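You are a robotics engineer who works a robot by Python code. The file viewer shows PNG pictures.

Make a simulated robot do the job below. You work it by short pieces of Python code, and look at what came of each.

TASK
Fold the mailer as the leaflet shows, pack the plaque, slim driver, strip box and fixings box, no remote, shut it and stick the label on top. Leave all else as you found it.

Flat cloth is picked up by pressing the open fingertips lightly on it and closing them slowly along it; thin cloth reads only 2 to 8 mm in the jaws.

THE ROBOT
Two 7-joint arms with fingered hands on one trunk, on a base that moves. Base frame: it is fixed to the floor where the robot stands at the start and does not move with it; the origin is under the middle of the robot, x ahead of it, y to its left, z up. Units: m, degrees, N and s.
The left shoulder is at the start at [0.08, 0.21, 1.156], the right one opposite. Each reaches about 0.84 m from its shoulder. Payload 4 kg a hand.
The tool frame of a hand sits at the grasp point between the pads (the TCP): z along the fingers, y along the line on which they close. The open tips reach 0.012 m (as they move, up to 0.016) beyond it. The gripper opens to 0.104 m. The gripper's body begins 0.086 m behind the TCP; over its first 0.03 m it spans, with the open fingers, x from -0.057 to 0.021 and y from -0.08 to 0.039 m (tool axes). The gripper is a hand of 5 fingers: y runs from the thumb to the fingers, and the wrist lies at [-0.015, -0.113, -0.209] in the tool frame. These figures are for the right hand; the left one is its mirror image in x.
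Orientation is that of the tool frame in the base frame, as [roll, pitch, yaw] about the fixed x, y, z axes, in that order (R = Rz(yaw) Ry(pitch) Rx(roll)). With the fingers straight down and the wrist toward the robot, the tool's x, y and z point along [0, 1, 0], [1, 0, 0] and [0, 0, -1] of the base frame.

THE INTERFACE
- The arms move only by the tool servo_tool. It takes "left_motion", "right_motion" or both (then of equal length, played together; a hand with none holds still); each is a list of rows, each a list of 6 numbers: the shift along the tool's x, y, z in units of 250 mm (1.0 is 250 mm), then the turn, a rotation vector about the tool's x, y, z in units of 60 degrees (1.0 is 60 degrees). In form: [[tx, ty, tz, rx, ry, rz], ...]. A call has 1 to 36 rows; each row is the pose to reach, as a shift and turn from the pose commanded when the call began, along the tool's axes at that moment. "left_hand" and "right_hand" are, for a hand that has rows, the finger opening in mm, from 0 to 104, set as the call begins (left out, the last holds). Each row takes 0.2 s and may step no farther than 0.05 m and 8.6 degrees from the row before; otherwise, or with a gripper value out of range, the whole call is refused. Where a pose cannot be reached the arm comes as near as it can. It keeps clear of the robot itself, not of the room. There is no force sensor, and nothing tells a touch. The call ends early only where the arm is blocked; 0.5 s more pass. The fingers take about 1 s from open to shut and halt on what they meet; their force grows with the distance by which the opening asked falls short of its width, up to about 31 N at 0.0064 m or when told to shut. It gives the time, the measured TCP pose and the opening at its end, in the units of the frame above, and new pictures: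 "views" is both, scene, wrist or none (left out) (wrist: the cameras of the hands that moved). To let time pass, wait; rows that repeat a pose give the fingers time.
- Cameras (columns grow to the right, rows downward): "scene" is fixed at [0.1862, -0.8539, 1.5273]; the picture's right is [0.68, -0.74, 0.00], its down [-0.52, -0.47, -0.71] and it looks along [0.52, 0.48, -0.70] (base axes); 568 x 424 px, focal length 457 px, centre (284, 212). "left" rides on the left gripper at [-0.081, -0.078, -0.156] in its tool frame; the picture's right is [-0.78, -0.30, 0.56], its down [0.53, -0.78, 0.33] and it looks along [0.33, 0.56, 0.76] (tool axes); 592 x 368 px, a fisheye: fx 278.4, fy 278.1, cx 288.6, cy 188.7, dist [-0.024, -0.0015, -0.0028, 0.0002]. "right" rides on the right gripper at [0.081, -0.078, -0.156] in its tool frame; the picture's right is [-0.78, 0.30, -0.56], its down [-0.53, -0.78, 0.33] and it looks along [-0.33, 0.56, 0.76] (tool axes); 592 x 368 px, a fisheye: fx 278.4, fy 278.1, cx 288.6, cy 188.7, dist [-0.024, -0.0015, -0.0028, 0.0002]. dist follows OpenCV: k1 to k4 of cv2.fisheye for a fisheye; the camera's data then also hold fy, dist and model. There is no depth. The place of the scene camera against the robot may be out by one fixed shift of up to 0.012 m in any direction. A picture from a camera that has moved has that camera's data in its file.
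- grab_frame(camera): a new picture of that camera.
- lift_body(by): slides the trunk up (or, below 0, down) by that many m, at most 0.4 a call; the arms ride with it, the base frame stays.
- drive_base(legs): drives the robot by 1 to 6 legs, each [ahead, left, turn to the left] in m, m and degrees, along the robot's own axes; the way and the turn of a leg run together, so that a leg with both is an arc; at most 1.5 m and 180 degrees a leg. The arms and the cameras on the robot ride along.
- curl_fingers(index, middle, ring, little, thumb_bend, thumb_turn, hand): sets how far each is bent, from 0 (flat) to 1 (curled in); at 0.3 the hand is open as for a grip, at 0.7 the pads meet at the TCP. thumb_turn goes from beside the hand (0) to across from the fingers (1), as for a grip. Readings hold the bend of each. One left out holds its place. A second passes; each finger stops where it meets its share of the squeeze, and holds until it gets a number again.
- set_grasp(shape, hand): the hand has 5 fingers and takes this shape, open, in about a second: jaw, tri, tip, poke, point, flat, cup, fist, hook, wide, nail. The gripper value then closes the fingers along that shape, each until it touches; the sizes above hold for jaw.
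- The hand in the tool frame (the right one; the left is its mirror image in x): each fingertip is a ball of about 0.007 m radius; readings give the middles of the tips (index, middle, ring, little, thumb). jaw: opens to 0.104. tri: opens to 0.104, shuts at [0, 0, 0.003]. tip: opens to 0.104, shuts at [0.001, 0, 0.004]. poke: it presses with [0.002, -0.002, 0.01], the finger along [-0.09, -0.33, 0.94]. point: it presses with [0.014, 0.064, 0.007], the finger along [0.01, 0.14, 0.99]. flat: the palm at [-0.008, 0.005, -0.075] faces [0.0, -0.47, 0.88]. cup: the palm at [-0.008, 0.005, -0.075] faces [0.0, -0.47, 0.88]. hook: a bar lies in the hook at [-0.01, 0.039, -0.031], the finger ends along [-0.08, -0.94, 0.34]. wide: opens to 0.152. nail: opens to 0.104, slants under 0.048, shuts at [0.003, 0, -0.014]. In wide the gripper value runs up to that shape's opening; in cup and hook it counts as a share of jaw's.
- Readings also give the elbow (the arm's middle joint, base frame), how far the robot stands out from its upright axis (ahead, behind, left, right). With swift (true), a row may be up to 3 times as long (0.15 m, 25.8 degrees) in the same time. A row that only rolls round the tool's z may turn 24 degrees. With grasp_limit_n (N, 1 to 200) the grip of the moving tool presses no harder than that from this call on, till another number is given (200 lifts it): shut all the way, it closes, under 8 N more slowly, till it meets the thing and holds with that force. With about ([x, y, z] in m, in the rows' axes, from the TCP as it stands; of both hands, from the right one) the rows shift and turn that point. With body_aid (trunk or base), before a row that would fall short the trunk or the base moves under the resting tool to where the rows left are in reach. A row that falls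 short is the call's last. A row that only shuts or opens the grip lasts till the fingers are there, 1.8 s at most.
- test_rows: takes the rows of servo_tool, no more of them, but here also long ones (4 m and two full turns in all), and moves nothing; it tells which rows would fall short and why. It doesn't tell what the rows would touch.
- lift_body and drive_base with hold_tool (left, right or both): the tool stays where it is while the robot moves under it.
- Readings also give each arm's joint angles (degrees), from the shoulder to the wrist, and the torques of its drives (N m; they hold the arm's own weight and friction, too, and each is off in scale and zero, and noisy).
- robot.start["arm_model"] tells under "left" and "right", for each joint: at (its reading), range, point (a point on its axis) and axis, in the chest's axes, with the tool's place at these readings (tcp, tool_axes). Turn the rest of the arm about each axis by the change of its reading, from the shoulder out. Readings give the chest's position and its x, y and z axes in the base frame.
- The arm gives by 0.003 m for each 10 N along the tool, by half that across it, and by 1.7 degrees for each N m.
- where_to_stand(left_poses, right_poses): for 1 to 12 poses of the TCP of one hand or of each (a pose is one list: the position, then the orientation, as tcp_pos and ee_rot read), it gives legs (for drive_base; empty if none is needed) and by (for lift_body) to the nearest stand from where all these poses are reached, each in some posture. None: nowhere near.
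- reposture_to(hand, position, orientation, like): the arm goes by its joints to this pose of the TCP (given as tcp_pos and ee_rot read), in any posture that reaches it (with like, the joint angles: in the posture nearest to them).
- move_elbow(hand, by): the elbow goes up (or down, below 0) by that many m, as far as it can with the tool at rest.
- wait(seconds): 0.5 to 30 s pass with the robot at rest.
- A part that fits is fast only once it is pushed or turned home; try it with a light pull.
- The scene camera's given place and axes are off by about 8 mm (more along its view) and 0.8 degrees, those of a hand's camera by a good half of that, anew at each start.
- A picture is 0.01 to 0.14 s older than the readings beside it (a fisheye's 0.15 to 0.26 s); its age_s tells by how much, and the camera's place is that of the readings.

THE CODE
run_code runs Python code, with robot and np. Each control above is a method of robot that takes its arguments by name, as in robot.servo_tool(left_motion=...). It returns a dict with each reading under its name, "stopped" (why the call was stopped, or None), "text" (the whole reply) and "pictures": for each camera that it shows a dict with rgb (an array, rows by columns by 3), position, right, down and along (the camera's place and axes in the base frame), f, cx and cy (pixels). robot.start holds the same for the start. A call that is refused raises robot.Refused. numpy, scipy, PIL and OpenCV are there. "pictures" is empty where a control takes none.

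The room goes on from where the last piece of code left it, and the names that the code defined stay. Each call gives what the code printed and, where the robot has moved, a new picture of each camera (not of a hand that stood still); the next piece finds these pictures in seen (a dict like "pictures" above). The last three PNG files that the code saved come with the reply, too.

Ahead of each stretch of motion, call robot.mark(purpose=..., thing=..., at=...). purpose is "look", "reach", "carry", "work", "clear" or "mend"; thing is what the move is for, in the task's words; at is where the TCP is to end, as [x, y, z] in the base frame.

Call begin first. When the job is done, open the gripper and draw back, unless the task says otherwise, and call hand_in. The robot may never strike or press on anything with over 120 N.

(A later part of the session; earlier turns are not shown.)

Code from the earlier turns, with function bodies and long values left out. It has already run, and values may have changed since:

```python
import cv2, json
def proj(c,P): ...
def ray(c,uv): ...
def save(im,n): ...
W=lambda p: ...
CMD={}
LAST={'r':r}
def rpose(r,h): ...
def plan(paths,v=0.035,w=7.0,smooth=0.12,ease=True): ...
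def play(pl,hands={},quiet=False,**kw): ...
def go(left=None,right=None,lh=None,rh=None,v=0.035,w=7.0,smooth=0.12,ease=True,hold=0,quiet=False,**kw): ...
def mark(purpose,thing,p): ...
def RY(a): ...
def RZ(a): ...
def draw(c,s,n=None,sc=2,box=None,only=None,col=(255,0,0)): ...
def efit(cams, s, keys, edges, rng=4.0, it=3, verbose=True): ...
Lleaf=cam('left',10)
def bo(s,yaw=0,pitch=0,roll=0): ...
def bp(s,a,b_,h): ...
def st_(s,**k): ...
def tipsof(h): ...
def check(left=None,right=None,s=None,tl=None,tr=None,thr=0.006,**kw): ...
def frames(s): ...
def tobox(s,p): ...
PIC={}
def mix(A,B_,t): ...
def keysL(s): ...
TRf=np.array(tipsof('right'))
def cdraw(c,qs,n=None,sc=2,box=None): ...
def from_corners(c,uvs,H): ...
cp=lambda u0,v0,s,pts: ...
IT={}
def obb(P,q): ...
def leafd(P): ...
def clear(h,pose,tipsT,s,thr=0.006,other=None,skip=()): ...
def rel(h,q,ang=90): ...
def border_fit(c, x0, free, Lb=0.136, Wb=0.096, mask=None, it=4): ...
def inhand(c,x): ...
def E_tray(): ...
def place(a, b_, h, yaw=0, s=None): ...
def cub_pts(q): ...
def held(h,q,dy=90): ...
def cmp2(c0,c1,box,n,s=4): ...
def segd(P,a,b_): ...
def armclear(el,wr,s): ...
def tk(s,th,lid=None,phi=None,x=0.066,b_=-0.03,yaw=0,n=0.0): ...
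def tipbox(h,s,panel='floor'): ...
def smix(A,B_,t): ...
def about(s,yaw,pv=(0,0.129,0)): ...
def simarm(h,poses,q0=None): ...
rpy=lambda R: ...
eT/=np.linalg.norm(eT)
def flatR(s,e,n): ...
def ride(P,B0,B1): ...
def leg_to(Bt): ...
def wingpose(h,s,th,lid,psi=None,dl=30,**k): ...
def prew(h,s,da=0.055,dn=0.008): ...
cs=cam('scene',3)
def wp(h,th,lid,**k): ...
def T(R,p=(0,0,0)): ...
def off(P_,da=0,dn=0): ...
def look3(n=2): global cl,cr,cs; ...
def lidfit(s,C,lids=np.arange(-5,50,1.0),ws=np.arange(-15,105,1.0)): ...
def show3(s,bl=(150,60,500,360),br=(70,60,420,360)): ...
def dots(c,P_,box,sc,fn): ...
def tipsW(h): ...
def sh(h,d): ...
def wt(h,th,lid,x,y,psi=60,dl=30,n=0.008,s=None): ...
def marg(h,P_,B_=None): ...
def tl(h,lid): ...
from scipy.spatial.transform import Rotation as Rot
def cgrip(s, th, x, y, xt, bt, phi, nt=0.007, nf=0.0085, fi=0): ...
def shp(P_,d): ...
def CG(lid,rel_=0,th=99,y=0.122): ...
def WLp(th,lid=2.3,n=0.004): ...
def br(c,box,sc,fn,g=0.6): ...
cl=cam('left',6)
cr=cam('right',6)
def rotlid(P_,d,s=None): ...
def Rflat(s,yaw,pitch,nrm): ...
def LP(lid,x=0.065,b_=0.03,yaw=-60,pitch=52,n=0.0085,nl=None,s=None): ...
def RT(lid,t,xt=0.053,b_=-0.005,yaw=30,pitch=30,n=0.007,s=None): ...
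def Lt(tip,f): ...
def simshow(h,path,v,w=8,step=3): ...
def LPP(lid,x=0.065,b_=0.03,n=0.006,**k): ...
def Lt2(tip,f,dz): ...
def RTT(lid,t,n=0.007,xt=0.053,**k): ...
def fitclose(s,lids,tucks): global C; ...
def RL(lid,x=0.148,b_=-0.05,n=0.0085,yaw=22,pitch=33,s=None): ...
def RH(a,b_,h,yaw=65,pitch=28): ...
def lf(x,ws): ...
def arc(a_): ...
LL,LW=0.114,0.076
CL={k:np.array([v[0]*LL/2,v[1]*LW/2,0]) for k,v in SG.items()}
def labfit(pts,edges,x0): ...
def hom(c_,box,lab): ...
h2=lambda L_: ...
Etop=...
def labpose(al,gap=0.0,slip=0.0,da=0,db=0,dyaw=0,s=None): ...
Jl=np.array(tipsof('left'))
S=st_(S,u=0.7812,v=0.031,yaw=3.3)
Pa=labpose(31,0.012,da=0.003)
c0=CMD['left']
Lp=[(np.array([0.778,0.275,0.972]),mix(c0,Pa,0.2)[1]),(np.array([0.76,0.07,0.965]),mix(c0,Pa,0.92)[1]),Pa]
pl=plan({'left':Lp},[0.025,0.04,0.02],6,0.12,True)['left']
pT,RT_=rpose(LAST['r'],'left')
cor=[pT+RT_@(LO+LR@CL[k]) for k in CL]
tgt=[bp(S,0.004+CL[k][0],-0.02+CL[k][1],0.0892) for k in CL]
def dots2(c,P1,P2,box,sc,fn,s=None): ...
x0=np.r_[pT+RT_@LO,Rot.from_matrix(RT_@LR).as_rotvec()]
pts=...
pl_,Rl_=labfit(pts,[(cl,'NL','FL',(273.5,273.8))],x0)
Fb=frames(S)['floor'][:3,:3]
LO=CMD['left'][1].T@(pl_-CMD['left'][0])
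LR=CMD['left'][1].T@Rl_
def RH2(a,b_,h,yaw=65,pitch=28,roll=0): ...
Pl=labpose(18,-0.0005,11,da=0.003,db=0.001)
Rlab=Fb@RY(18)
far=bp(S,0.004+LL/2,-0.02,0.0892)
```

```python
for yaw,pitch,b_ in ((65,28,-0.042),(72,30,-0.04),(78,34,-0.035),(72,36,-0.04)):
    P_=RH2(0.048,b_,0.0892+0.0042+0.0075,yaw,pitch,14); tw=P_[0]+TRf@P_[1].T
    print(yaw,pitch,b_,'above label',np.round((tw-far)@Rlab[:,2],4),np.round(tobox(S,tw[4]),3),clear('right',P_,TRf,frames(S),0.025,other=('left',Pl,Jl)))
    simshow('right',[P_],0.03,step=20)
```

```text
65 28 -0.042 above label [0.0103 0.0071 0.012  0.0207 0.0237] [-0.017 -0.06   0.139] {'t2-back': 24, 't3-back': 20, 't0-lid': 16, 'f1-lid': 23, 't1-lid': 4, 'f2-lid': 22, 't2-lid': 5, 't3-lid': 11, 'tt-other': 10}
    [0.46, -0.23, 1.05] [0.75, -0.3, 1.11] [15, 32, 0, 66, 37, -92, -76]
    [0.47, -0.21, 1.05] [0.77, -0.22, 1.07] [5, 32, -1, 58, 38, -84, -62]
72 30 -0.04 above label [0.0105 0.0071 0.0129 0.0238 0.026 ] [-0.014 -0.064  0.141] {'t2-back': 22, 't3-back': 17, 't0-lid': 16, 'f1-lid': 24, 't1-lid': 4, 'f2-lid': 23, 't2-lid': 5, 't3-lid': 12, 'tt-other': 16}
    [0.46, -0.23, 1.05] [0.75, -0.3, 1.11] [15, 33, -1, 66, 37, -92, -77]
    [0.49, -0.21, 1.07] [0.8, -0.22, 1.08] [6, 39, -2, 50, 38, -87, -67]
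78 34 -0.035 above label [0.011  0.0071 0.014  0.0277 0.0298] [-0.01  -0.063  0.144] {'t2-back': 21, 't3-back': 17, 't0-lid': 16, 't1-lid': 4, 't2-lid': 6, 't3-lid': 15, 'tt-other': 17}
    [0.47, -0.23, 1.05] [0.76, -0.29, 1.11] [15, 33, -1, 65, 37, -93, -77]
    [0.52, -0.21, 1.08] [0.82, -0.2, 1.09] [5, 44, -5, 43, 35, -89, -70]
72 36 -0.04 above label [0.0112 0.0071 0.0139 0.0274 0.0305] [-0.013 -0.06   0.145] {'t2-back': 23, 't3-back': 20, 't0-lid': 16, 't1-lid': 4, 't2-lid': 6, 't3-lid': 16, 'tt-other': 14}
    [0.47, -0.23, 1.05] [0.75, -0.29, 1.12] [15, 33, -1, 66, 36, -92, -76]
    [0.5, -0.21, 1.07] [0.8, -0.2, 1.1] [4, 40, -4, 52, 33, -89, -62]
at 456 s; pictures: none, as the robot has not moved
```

```python
Lp=[labpose(29,0.0005,0,da=0.0035,db=0.001),labpose(24,-0.0005,4,da=0.0035,db=0.001),labpose(18.5,-0.001,11,da=0.0035,db=0.001)]
Rpin=RH2(0.048,-0.04,0.0892+0.0042+0.0075,72,30,14)
Rp=[(mix(CMD['right'],Rpin,0.3)[0]+np.array([0,0,0.01]),mix(CMD['right'],Rpin,0.3)[1]),(mix(CMD['right'],Rpin,0.75)[0]+np.array([0,0,0.02]),mix(CMD['right'],Rpin,0.8)[1]),shp(Rpin,[0,0,0.012])]
mark('carry','label',Lp[-1][0])
pl=plan({'left':Lp},0.0045,3,0.08,True); n_=len(pl['left'])
prr=plan({'right':Rp},0.016,4,0.1,True)['right']; print(n_,len(prr))
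N_=max(n_,len(prr)); pl['left']+=[pl['left'][-1]]*(N_-n_); pl['right']=prr+[prr[-1]]*(N_-len(prr))
r=play(pl,{'left':None,'right':None},False,views='both')
C=look3(4)
tgt=[bp(S,0.004+CL[k][0],-0.02+CL[k][1],0.0892) for k in CL]
Rlab=Fb@RY(18.5); cor=[far+Rlab@(CL[k]-np.array([LL/2,0,0])) for k in CL]
dots2(cl,cor,tgt,(200,130,480,368),4,'a.png'); dots2(cr,cor,tgt,(130,0,380,200),4,'b.png'); dots2(cs,cor,tgt,(150,90,320,240),6,'c.png')
```

```text
9 8
t 457.9 stopped: None
  left tcp [0.7475 0.0083 0.9007] err mm [ 0.1  0.2 -0.7] rot [ 0.1 -0.5 -0.1] w 0.0003 elb [0.31 0.2  1.01] q [-58.5, 6.4, 15.0, 54.0, 45.1, 59.3, -51.4] tq [0.69, 5.34, -0.74, 3.91, -0.89, 0.76, -0.01]
  right tcp [ 0.7775 -0.1015  0.8833] err mm [-0.9 -1.7 -0.1] rot [ 0.2  0.  -0. ] w 0.0001 elb [ 0.49 -0.21  1.07] q [5.8, 38.4, -2.2, 52.9, 37.7, -89.1, -65.9] tq [0.65, 11.63, 0.53, 5.68, 0.91, 0.08, -0.04]
at 458 s; pictures: scene, right, left, a.png, b.png, c.png
```

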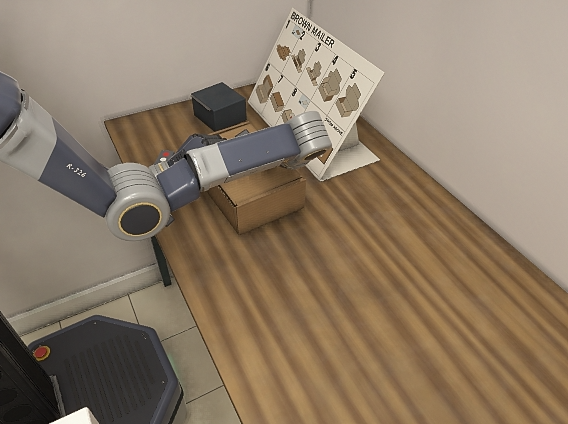

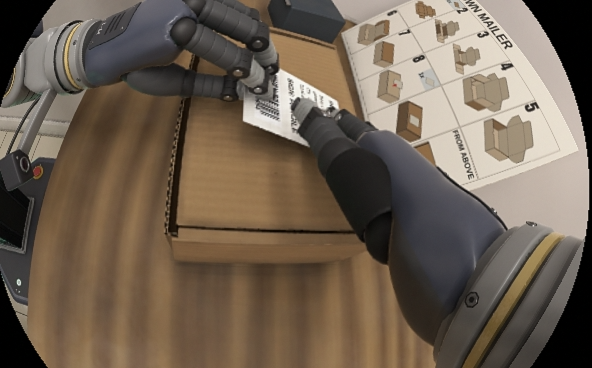

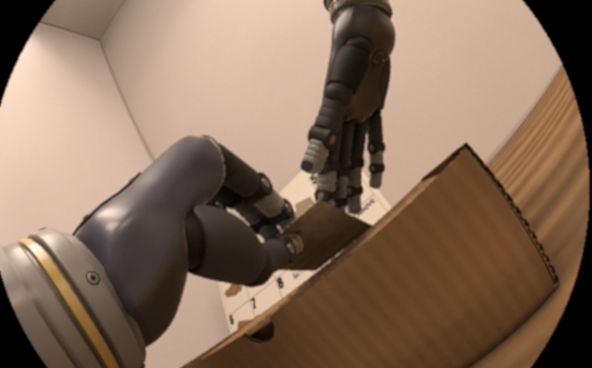

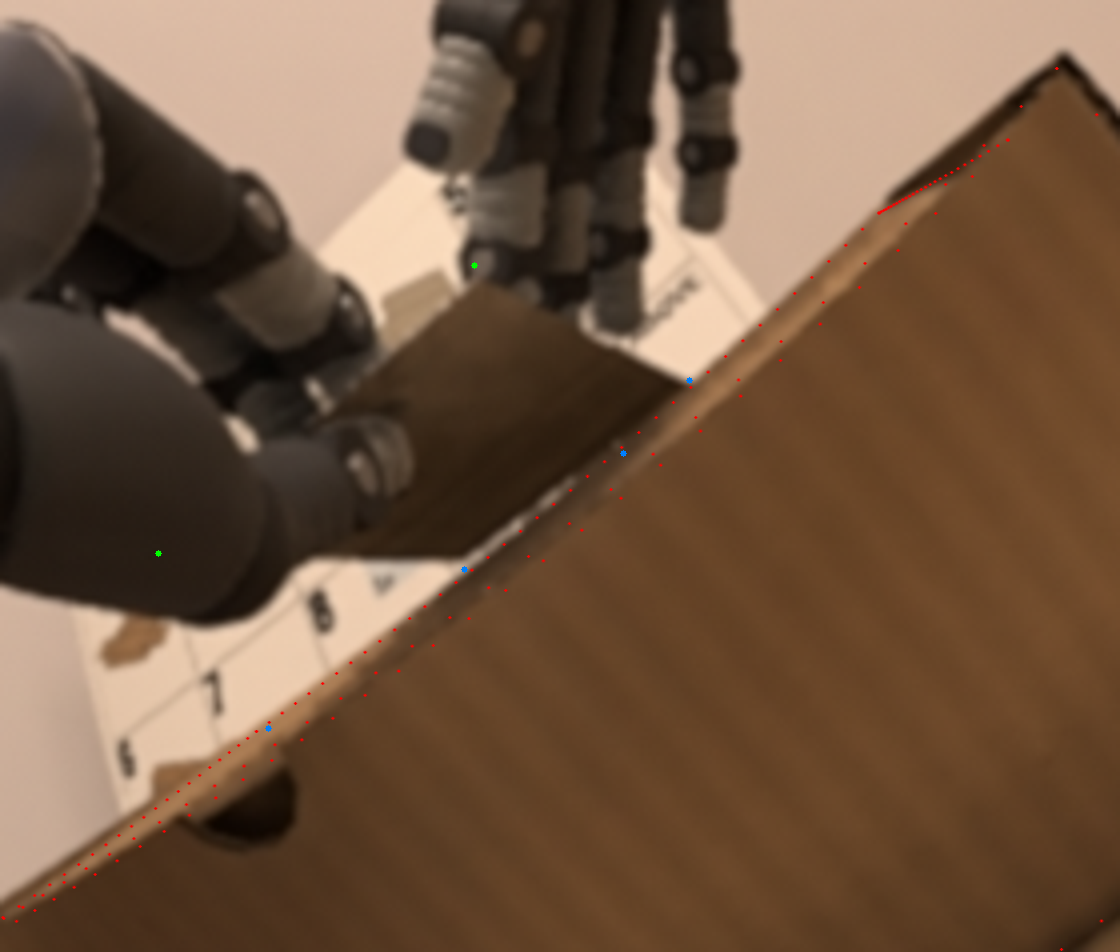

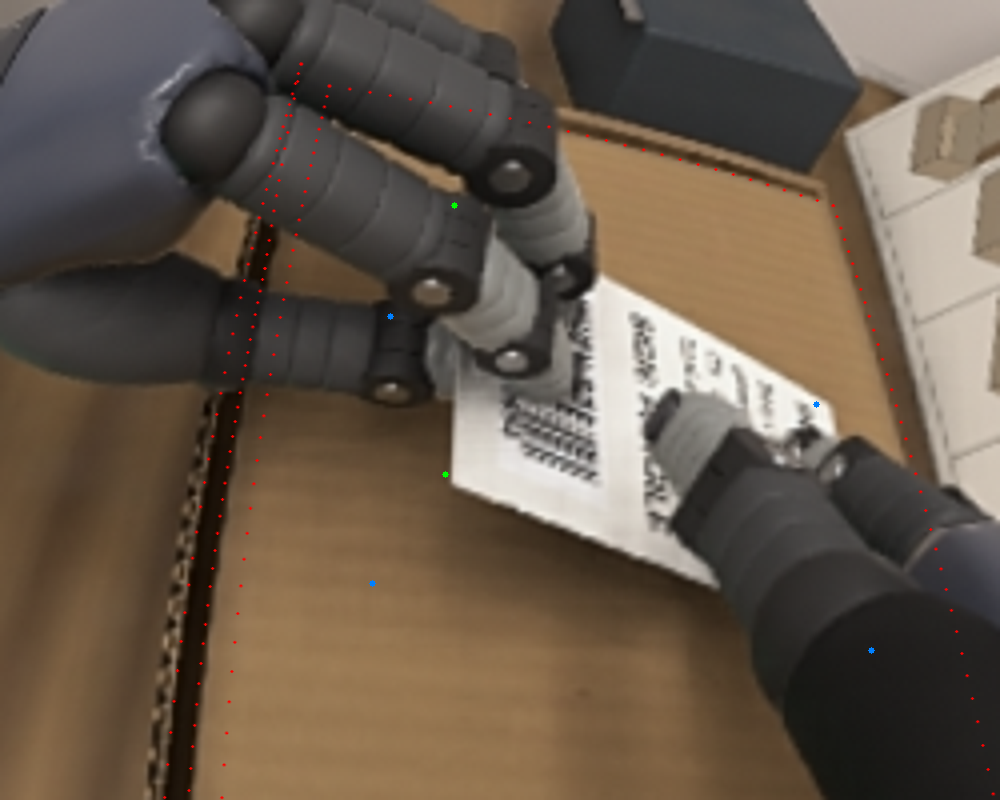

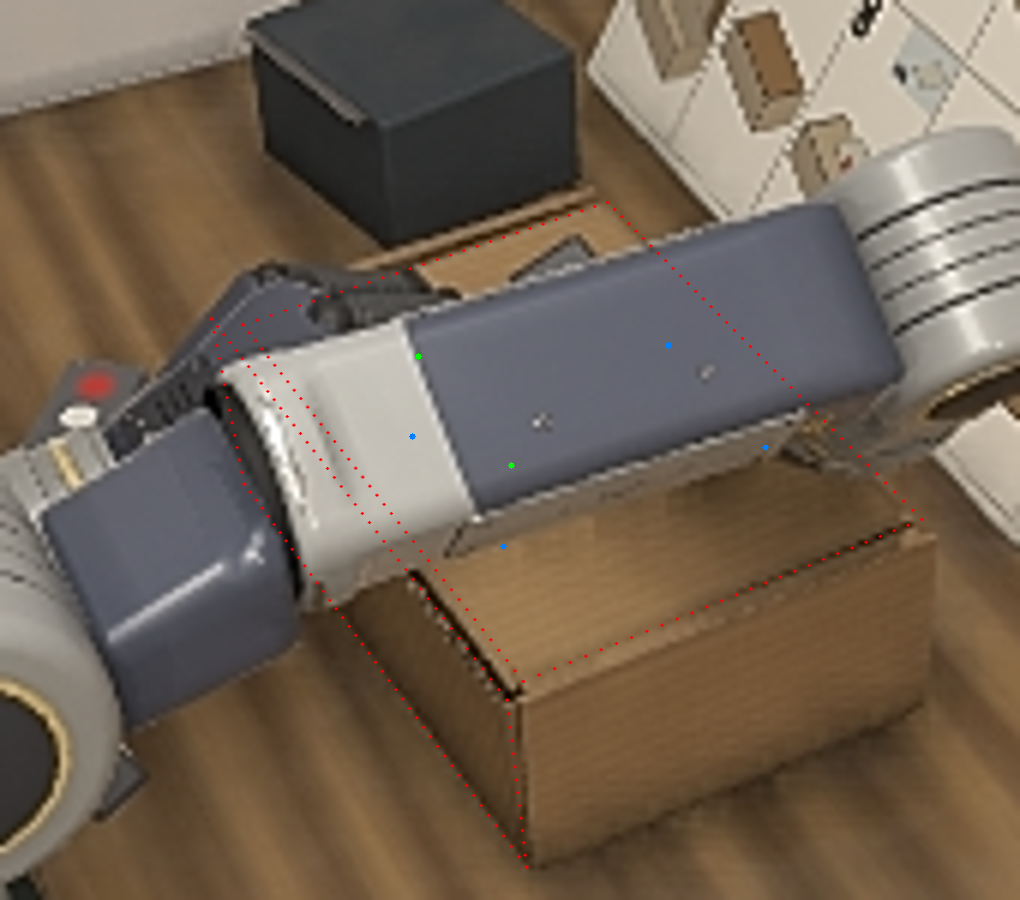

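```python
mark('work','label',Rpin[0])
r=go(right=[shp(Rpin,[0.001,0,-0.003])],v=0.006,w=3)
c0=CMD['left']
Lp=[shp(c0,[-0.001,0,0.006]),shp(c0,[-0.012,0,0.006]),shp(c0,[-0.032,0.002,0.007]),shp(c0,[-0.06,0.03,0.03]),(shp(c0,[-0.075,0.10,0.07])[0],bo(S,0,45))]
pl=plan({'left':Lp},[0.004,0.008,0.012,0.025,0.035],7,0.06,True); n_=len(pl['left'])
pr0=CMD['right']; pl['right']=[shp(pr0,[0,0,-0.002*min(1,i/5)]) for i in range(n_)]
print(n_,[np.round(tobox(S,P_[0]),3).tolist() for P_ in pl['left'][:7]])
mark('clear','label',Lp[-1][0])
r=play(pl,{'left':11,'right':None},False,grasp_limit_n=200,views='both')
C=look3(4)
dots2(cl,tgt,tgt,(200,130,520,368),3,'a.png'); dots2(cr,tgt,tgt,(130,0,400,270),4,'b.png'); print(tipbox('right',S))
```

```text
t 459.2 stopped: None
  left tcp [0.7475 0.0084 0.9007] err mm [ 0.1  0.3 -0.7] rot [ 0.1 -0.4 -0.1] w 0.0003 elb [0.31 0.2  1.01] q [-58.5, 6.4, 15.0, 54.0, 45.2, 59.3, -51.4] tq [0.5, 5.25, -0.77, 3.95, -0.94, 0.75, -0.04]
  right tcp [ 0.7794 -0.1002  0.8692] err mm [-0.  -0.5  0.8] rot [ 0.4 -0.1  0.1] w 0.0001 elb [ 0.49 -0.21  1.06] q [5.8, 38.3, -2.1, 50.1, 37.9, -86.8, -67.7] tq [0.31, 11.89, 0.29, 5.01, 0.74, 0.11, -0.03]
11 [[-0.035, -0.021, 0.121], [-0.036, -0.021, 0.125], [-0.044, -0.021, 0.125], [-0.054, -0.02, 0.126], [-0.066, -0.019, 0.126], [-0.08, -0.006, 0.137], [-0.095, 0.01, 0.15]]
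t 462.6 stopped: None
  left tcp [0.667  0.1027 0.972 ] err mm [ 0.2 -0.9  0.6] rot [ 0.1 -0.1  0.2] w 0.0103 elb [0.24 0.32 1.04] q [-60.3, -21.5, 11.2, 107.3, 101.0, 50.4, -91.5] tq [0.71, 0.18, -0.13, 4.62, -1.14, 0.01, -0.07]
  right tcp [ 0.7789 -0.1004  0.8658] err mm [-0.5 -0.7 -0.6] rot [ 0.2 -0.1 -0. ] w 0.0001 elb [ 0.49 -0.21  1.07] q [5.7, 38.4, -2.2, 49.4, 37.7, -86.3, -68.0] tq [0.54, 11.86, 0.29, 5.59, 0.87, 0.03, 0.01]
[[ 0.0246 -0.0402  0.1066]
 [ 0.048  -0.04    0.0963]
 [ 0.0644 -0.0564  0.0966]
 [ 0.0759 -0.089   0.1014]
 [-0.012  -0.0653  0.136 ]]
at 463 s; pictures: scene, right, left, a.png, b.png
```

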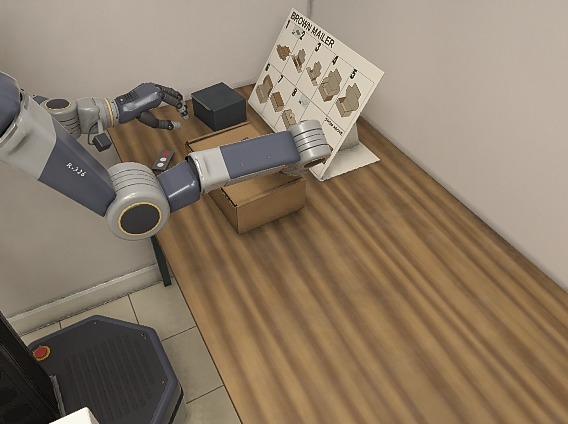

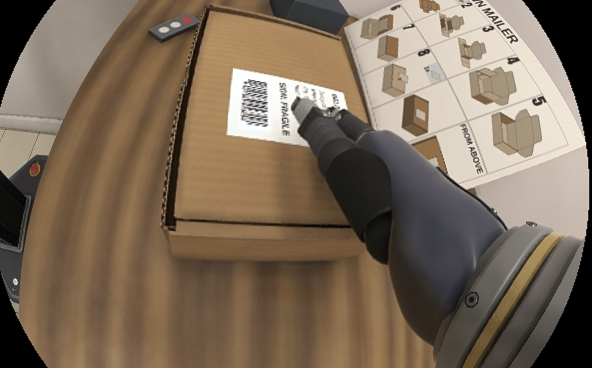

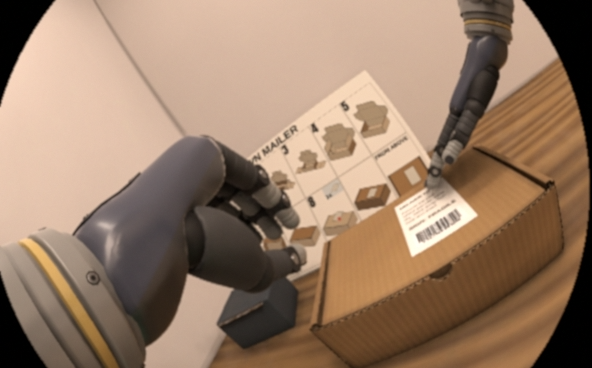

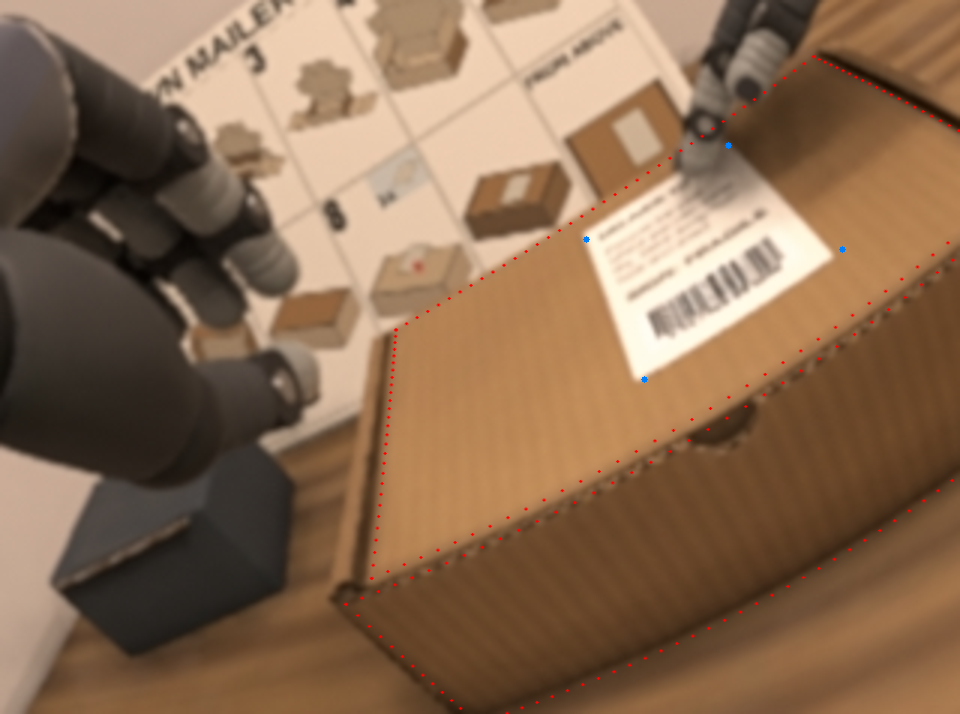

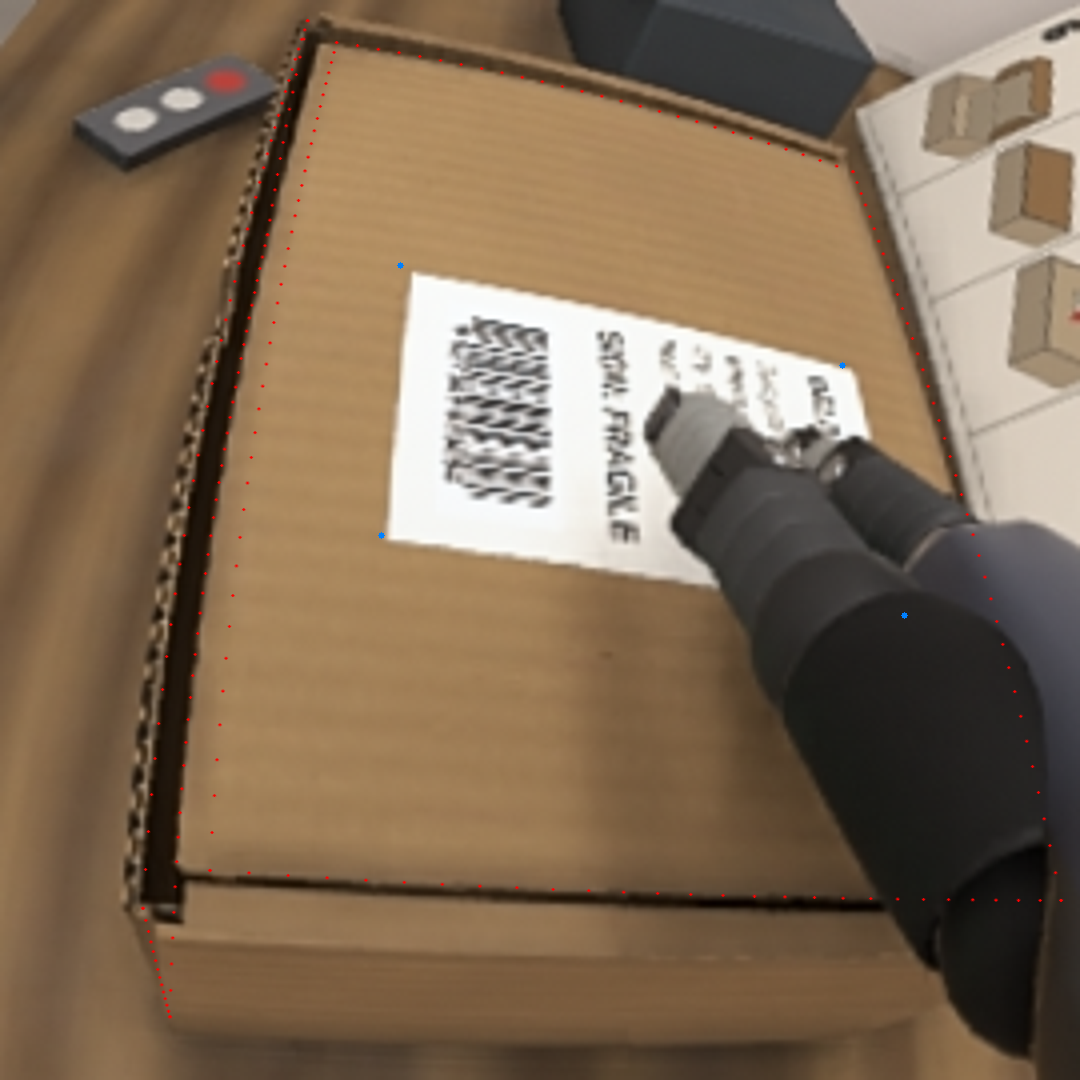

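```python
PIC['rl0']=cr; PIC['ll0']=cl
def hl(a): return 0.0892-(0.09-a)*0.018     # lid's top, a little low toward the front
def SM(a,b_,d,yaw=58,pitch=17): return RH2(a,b_,hl(a)+0.0075-d,yaw,pitch,0)
Rp=[shp(CMD['right'],[-0.004,0.002,0.008]),SM(0.01,-0.017,-0.008),SM(0.009,-0.017,0.001),SM(0.009,-0.017,0.010)]
print(clear('right',Rp[-1],TRf,frames(S),0.015,other=('left',CMD['left'],np.array(tipsof('left'))))); simshow('right',Rp,0.01,step=20)
mark('work','label',Rp[-1][0])
r=go(right=Rp,v=[0.007,0.014,0.006,0.004],w=5,smooth=0.06,hold=3,views='both')
C=look3(4)
dots2(cl,tgt,tgt,(280,100,580,368),4,'a.png'); dots2(cr,tgt,tgt,(130,0,400,270),4,'b.png'); print(tipbox('right',S))
```

```text
{'thumb-front': 14, 'tt-front': 14, 'f0-lid': 4, 't0-lid': -7, 'f1-lid': 1, 't1-lid': -8, 'f2-lid': 3, 't2-lid': -8, 'f3-lid': 12, 't3-lid': -1, 'tt-lid': 6, 'tt-tuck': 12}
    [0.49, -0.21, 1.06] [0.79, -0.22, 1.08] [6, 38, -2, 50, 38, -87, -67]
    [0.37, -0.2, 1.02] [0.67, -0.21, 1.01] [3, 13, 1, 72, 46, -67, -74]
t 465.4 stopped: None
  left tcp [0.6667 0.1031 0.9719] err mm [-0.2 -0.4  0.5] rot [ 0.1 -0.1  0.3] w 0.0103 elb [0.24 0.32 1.04] q [-60.3, -21.5, 11.3, 107.2, 101.1, 50.2, -91.5] tq [0.42, 0.69, -0.01, 4.64, -1.27, -0.02, -0.04]
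  right tcp [ 0.7332 -0.0701  0.83  ] err mm [ 0.4 -2.5  2. ] rot [ 0.6 -0.4  0. ] w 0.0001 elb [ 0.37 -0.2   1.02] q [3.2, 12.8, 1.0, 72.9, 46.5, -66.9, -74.9] tq [0.54, 6.24, -0.09, 4.88, 0.21, 0.09, 0.02]
[[-0.0169 -0.0164  0.0919]
 [ 0.0097 -0.0174  0.0916]
 [ 0.0223 -0.0381  0.0926]
 [ 0.027  -0.0721  0.0952]
 [-0.0636 -0.038   0.1057]]
at 465 s; pictures: scene, right, a.png, b.png
```

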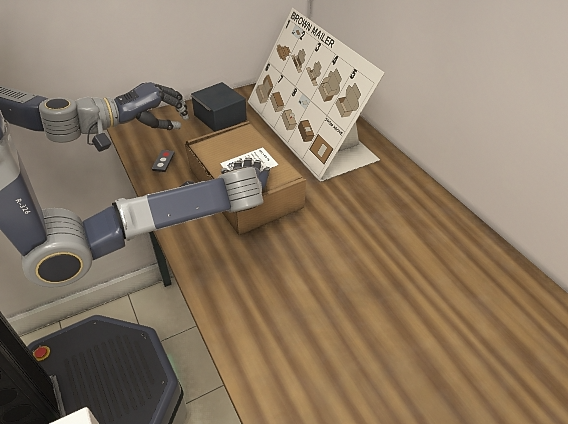

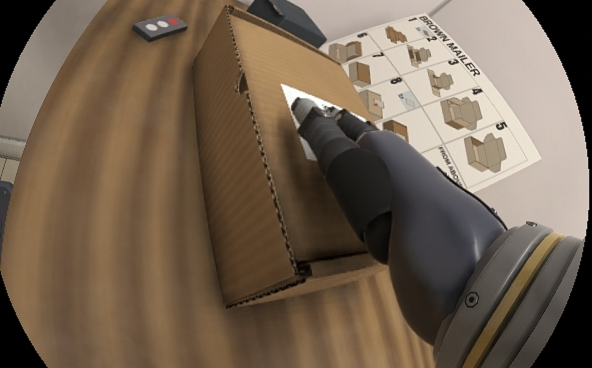

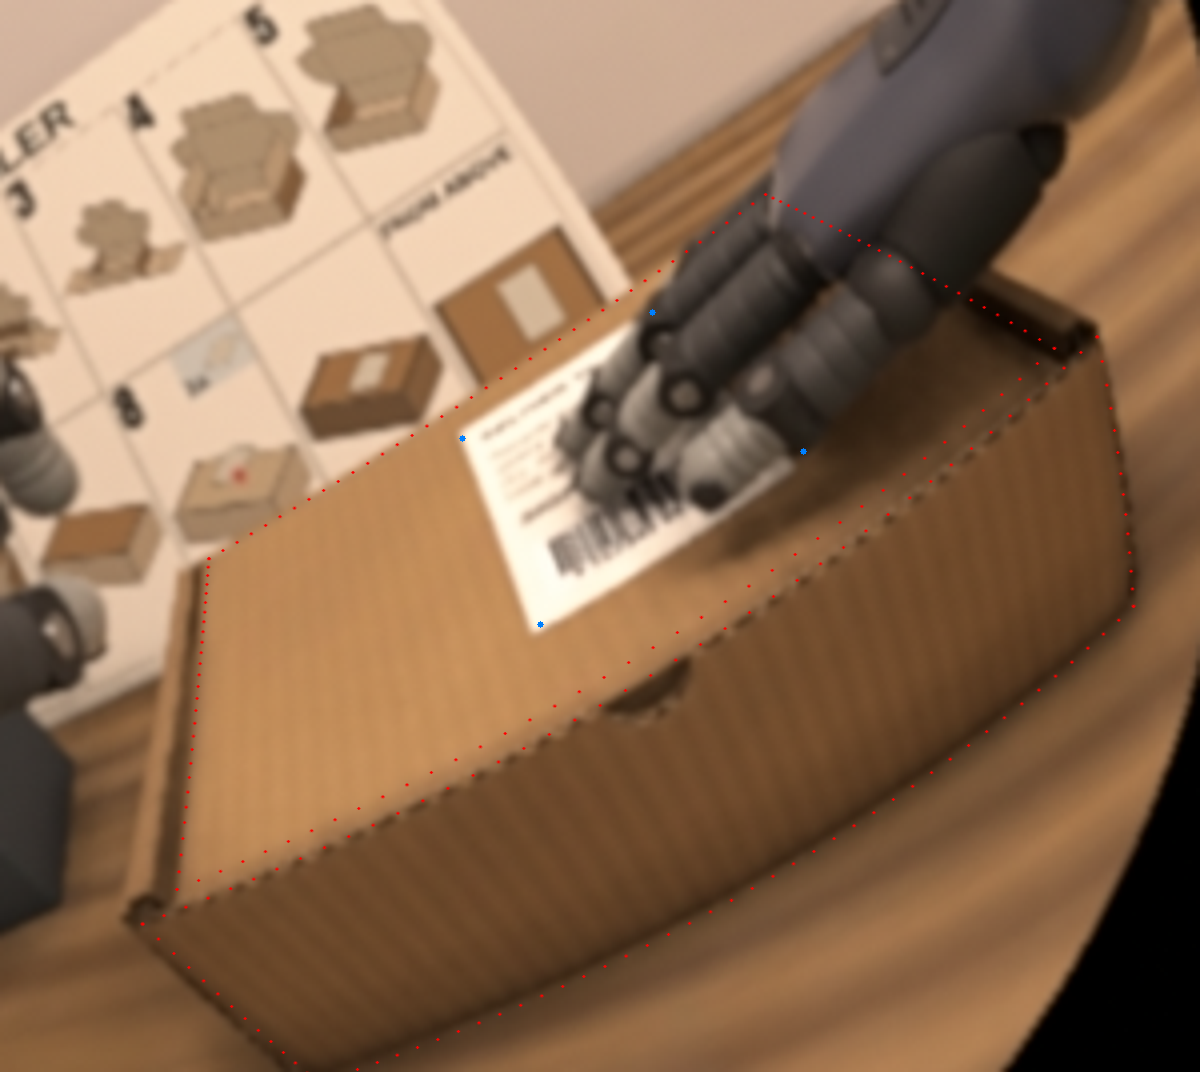

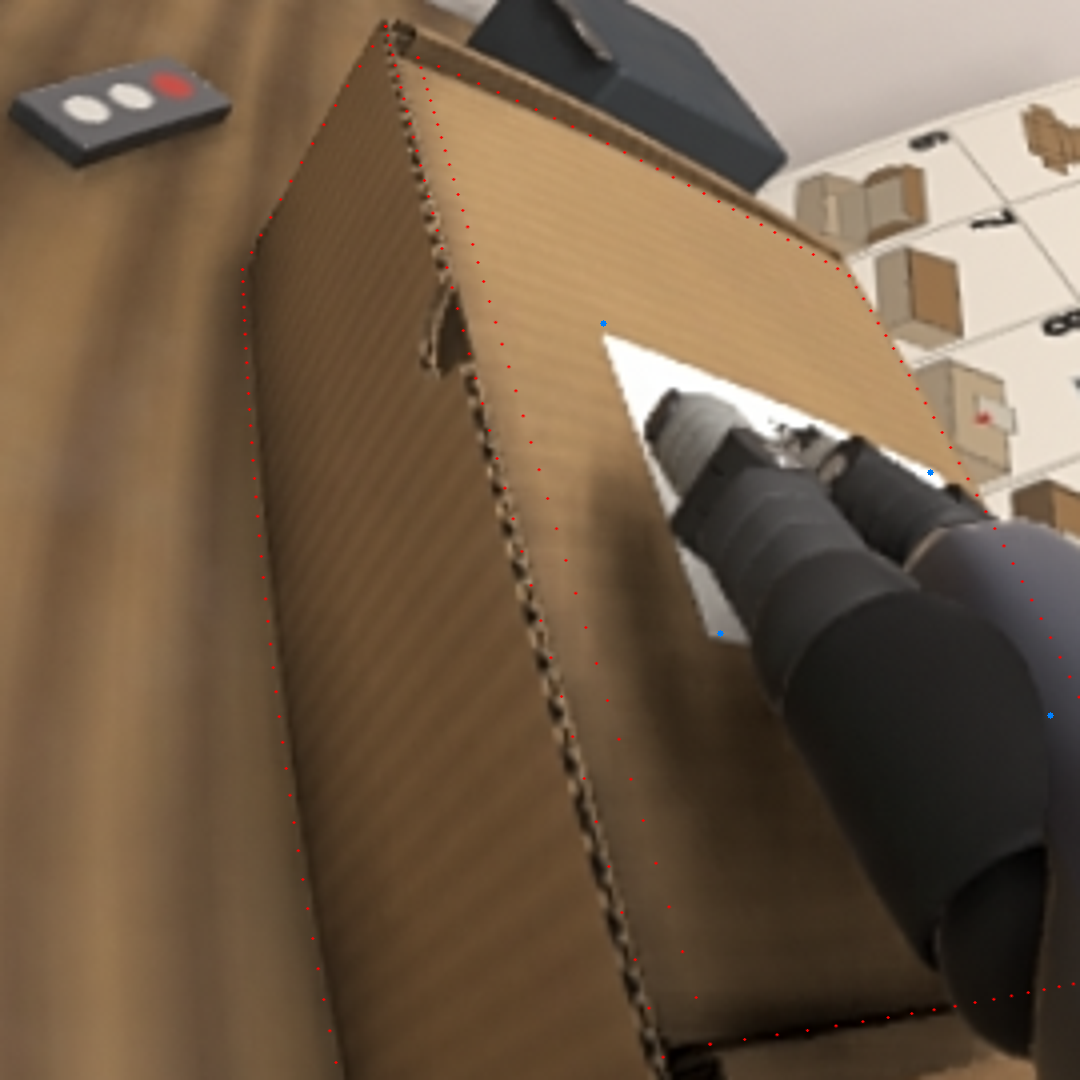

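```python
Rp=[SM(0.009,-0.017,0.019,pitch=26)]
mark('work','label',Rp[-1][0])
r=go(right=Rp,v=0.004,w=3,hold=3,views='both')
C=look3(4)
dots2(cl,tgt,tgt,(280,100,580,368),4,'a.png'); print(tipbox('right',S)); print(np.round((np.array(tipsof('right'))-TRf)*1000,1),r['right_bend'])
```

```text
t 467.5 stopped: None
  left tcp [0.6667 0.1026 0.9725] err mm [-0.1 -1.   1.1] rot [ 0.  -0.2  0.2] w 0.0103 elb [0.23 0.32 1.04] q [-60.2, -21.4, 11.4, 107.1, 101.1, 50.1, -91.5] tq [0.43, 0.51, 0.06, 4.52, -1.26, -0.05, -0.05]
  right tcp [ 0.7318 -0.0725  0.8421] err mm [ 1.4 -0.6  6.9] rot [ 2.1 -1.8  0.3] w 0.0001 elb [ 0.38 -0.2   1.02] q [1.9, 15.0, -1.1, 75.8, 37.5, -70.8, -66.4] tq [0.3, 4.09, -0.54, 2.13, -1.0, -0.11, 0.04]
[[-0.0166 -0.0144  0.0927]
 [ 0.0083 -0.016   0.0912]
 [ 0.0222 -0.0372  0.0938]
 [ 0.0273 -0.0683  0.1008]
 [-0.0623 -0.0344  0.1115]]
[[-0.1 -0.3  0.4]
 [ 1.7  1.7 -2.9]
 [-0.4 -1.5 -1.2]
 [ 1.7 -0.9  1.3]
 [-1.2  0.6 -0.7]] [0.0, 0.0, 0.01, 0.02, 0.7, 0.0]
at 467 s; pictures: scene, right, a.png
```

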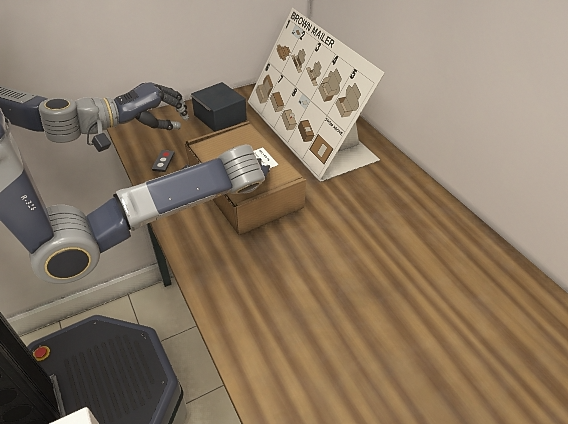

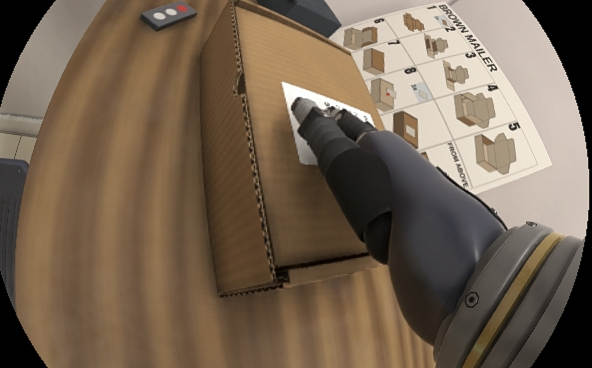

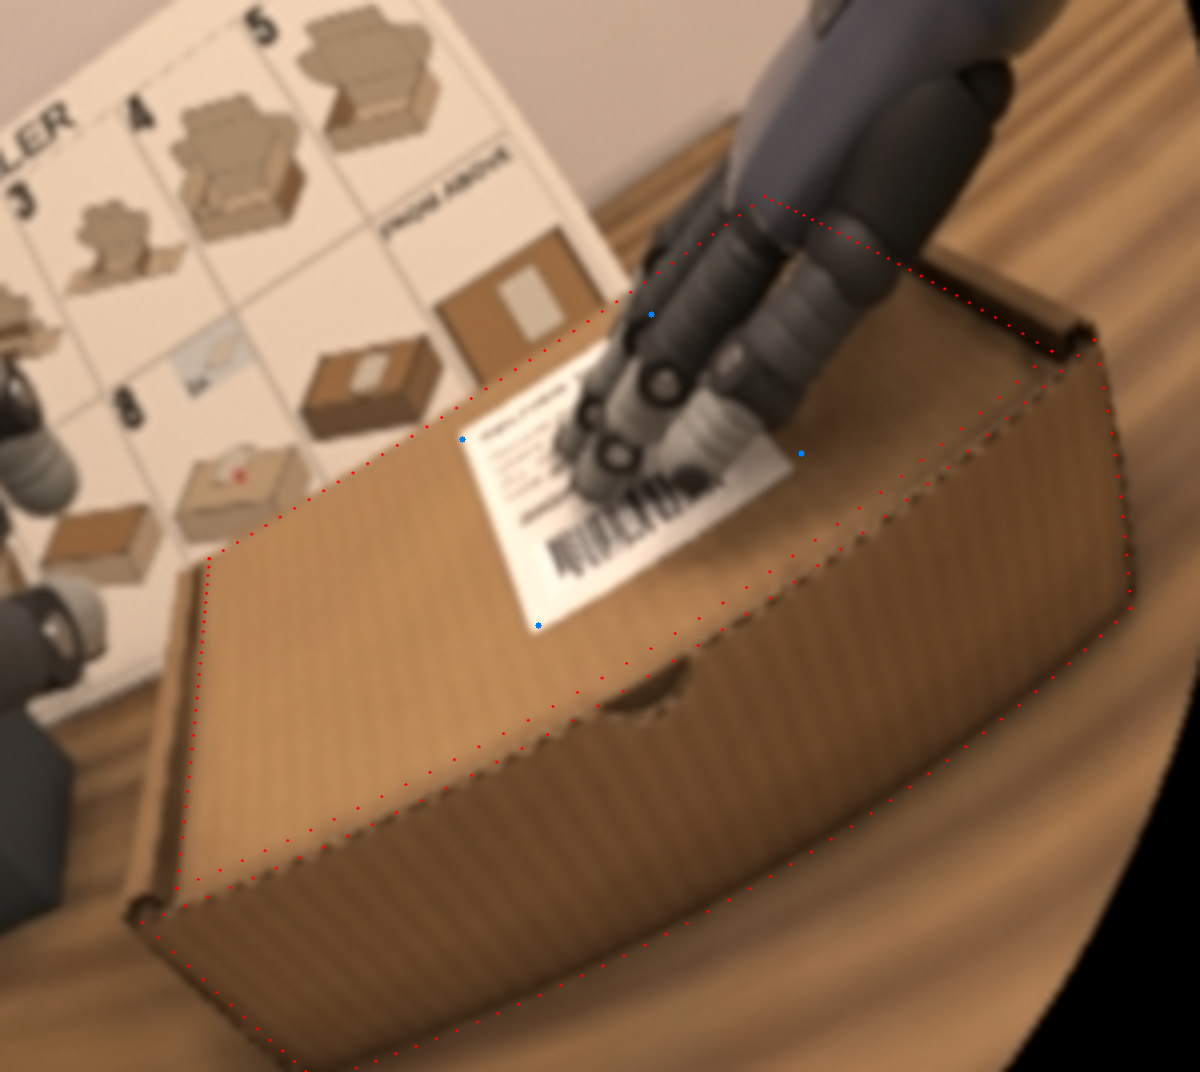

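```python
c_before=cl; s_before=cs
Rp=[SM(0.008,-0.017,0.013,pitch=24),SM(-0.006,-0.015,0.0135,pitch=24)]
mark('work','label',Rp[-1][0])
r=go(right=Rp,v=0.005,w=3,smooth=0.06,views='both')
C=look3(4)
cmp2(c_before,cl,(300,150,570,368),'a.png'); dots2(cl,tgt,tgt,(280,100,580,368),4,'b.png'); print(tipbox('right',S))
```

```text
t 469.0 stopped: None
  left tcp [0.6678 0.1019 0.9722] err mm [ 1.  -1.6  0.8] rot [ 0.  -0.1  0.2] w 0.0103 elb [0.23 0.33 1.04] q [-60.2, -21.4, 11.3, 107.2, 101.1, 50.2, -91.5] tq [0.36, 0.71, 0.05, 4.42, -1.29, -0.03, -0.04]
  right tcp [ 0.7199 -0.0709  0.8423] err mm [ 4.1 -0.9  5.6] rot [ 1.5 -1.3 -0.7] w 0.0001 elb [ 0.37 -0.2   1.01] q [2.0, 11.8, -0.8, 79.2, 38.7, -70.1, -66.2] tq [0.18, 1.72, -0.67, 2.27, -0.95, -1.33, -0.09]
[[-0.0271 -0.0135  0.0949]
 [ 0.0001 -0.0187  0.0904]
 [ 0.0104 -0.0377  0.0923]
 [ 0.0152 -0.0699  0.0997]
 [-0.0734 -0.033   0.1129]]
at 469 s; pictures: scene, right, b.png
```

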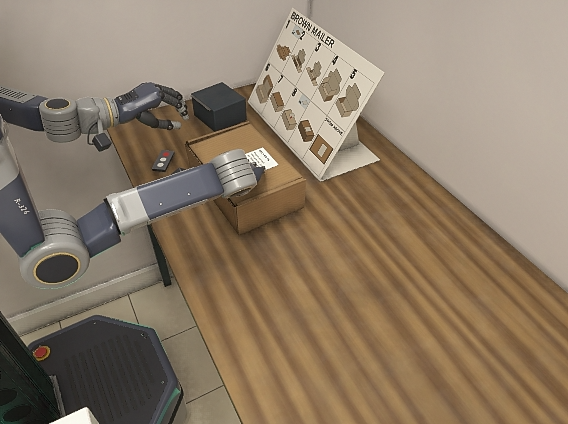

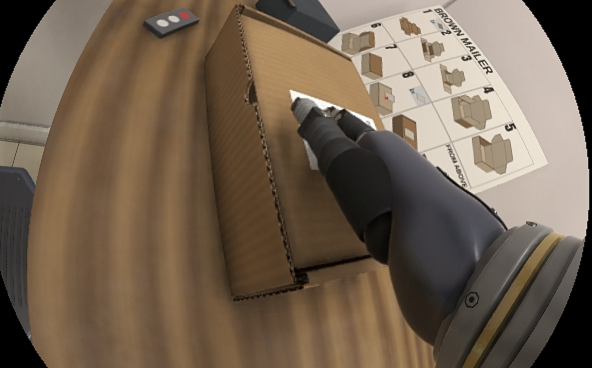

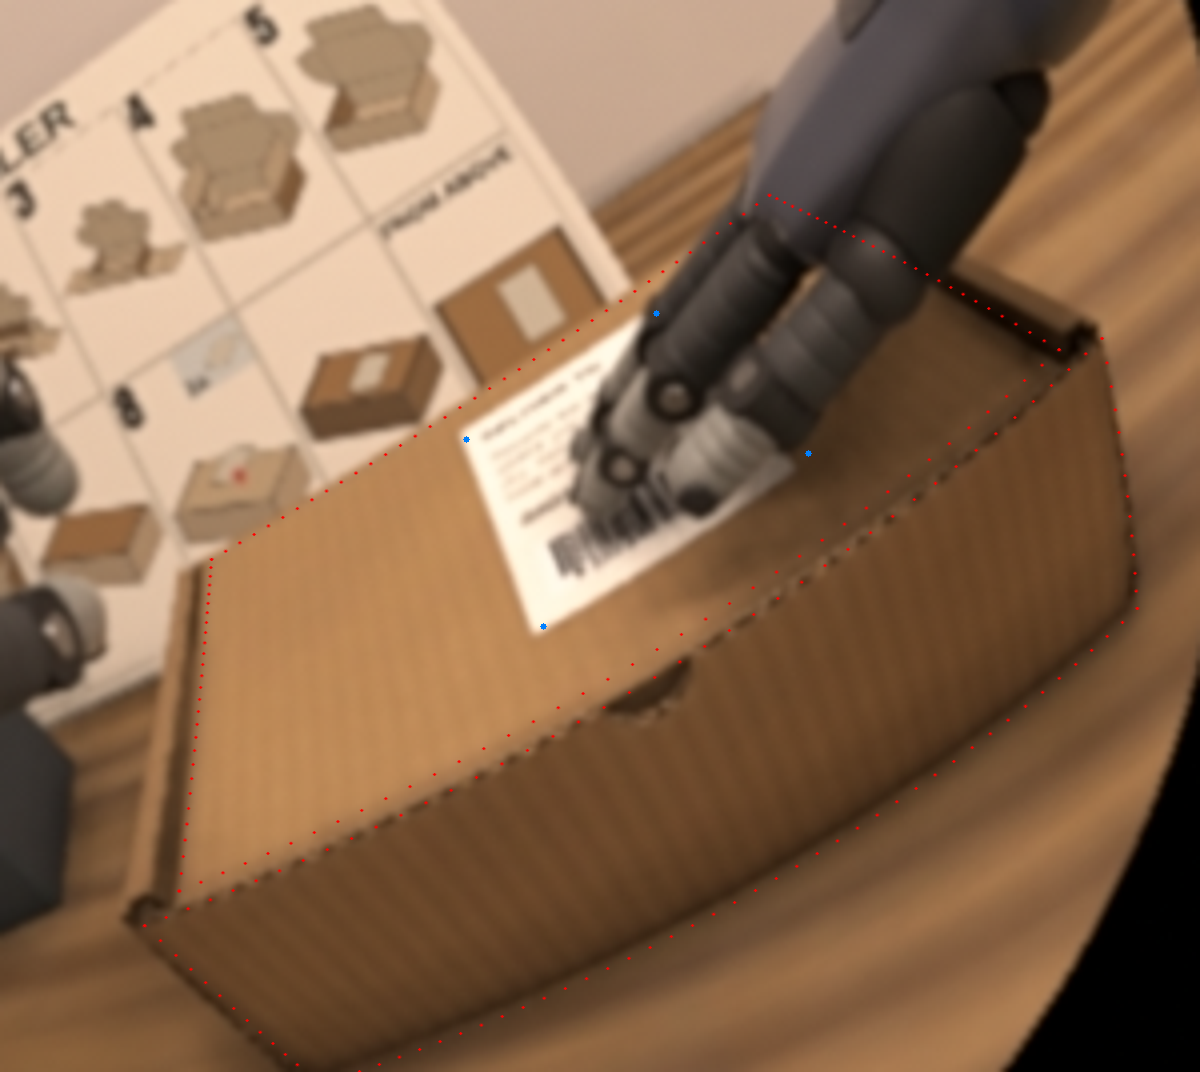

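```python
def ST(a,b_,d=0.009,pitch=21): return RH2(a,b_,0.0912+0.064*(a-0.009)-d,58,pitch,0)
Rp=[ST(-0.040,-0.014),ST(-0.040,0.006),ST(0.053,0.008),ST(0.053,-0.044),ST(-0.041,-0.046)]
for P_ in Rp: print({k:v for k,v in clear('right',shp(P_,[0,0,0.008]),TRf,frames(st_(S,lid=95)),0.008,other=('left',CMD['left'],np.array(tipsof('left')))).items() if not k.endswith('-lid')})
mark('work','label',Rp[-1][0])
r=go(right=Rp,v=0.016,w=3,smooth=0.05,views='both')
C=look3(4)
dots2(cl,tgt,tgt,(280,100,580,368),4,'b.png'); print(tipbox('right',S))
```

```text
{}
{}
{}
{}
{}
t 473.3 stopped: None
  left tcp [0.6679 0.1016 0.9722] err mm [ 1.1 -1.9  0.8] rot [ 0.  -0.1  0.2] w 0.0103 elb [0.23 0.33 1.04] q [-60.2, -21.4, 11.4, 107.2, 101.1, 50.2, -91.5] tq [0.49, 0.81, 0.13, 4.4, -1.23, -0.03, -0.03]
  right tcp [ 0.6879 -0.1022  0.8354] err mm [ 4.5 -0.6  6.5] rot [ 1.2 -1.  -0.8] w 0.0001 elb [ 0.33 -0.2   1.01] q [7.7, 4.9, 0.9, 83.8, 43.3, -72.3, -74.4] tq [-0.15, 1.78, -0.84, 2.0, -0.75, -1.34, -0.15]
[[-0.0616 -0.0441  0.0915]
 [-0.036  -0.0474  0.0895]
 [-0.0226 -0.0666  0.0923]
 [-0.0179 -0.1001  0.0985]
 [-0.1083 -0.0645  0.1083]]
at 473 s; pictures: scene, right, b.png
```

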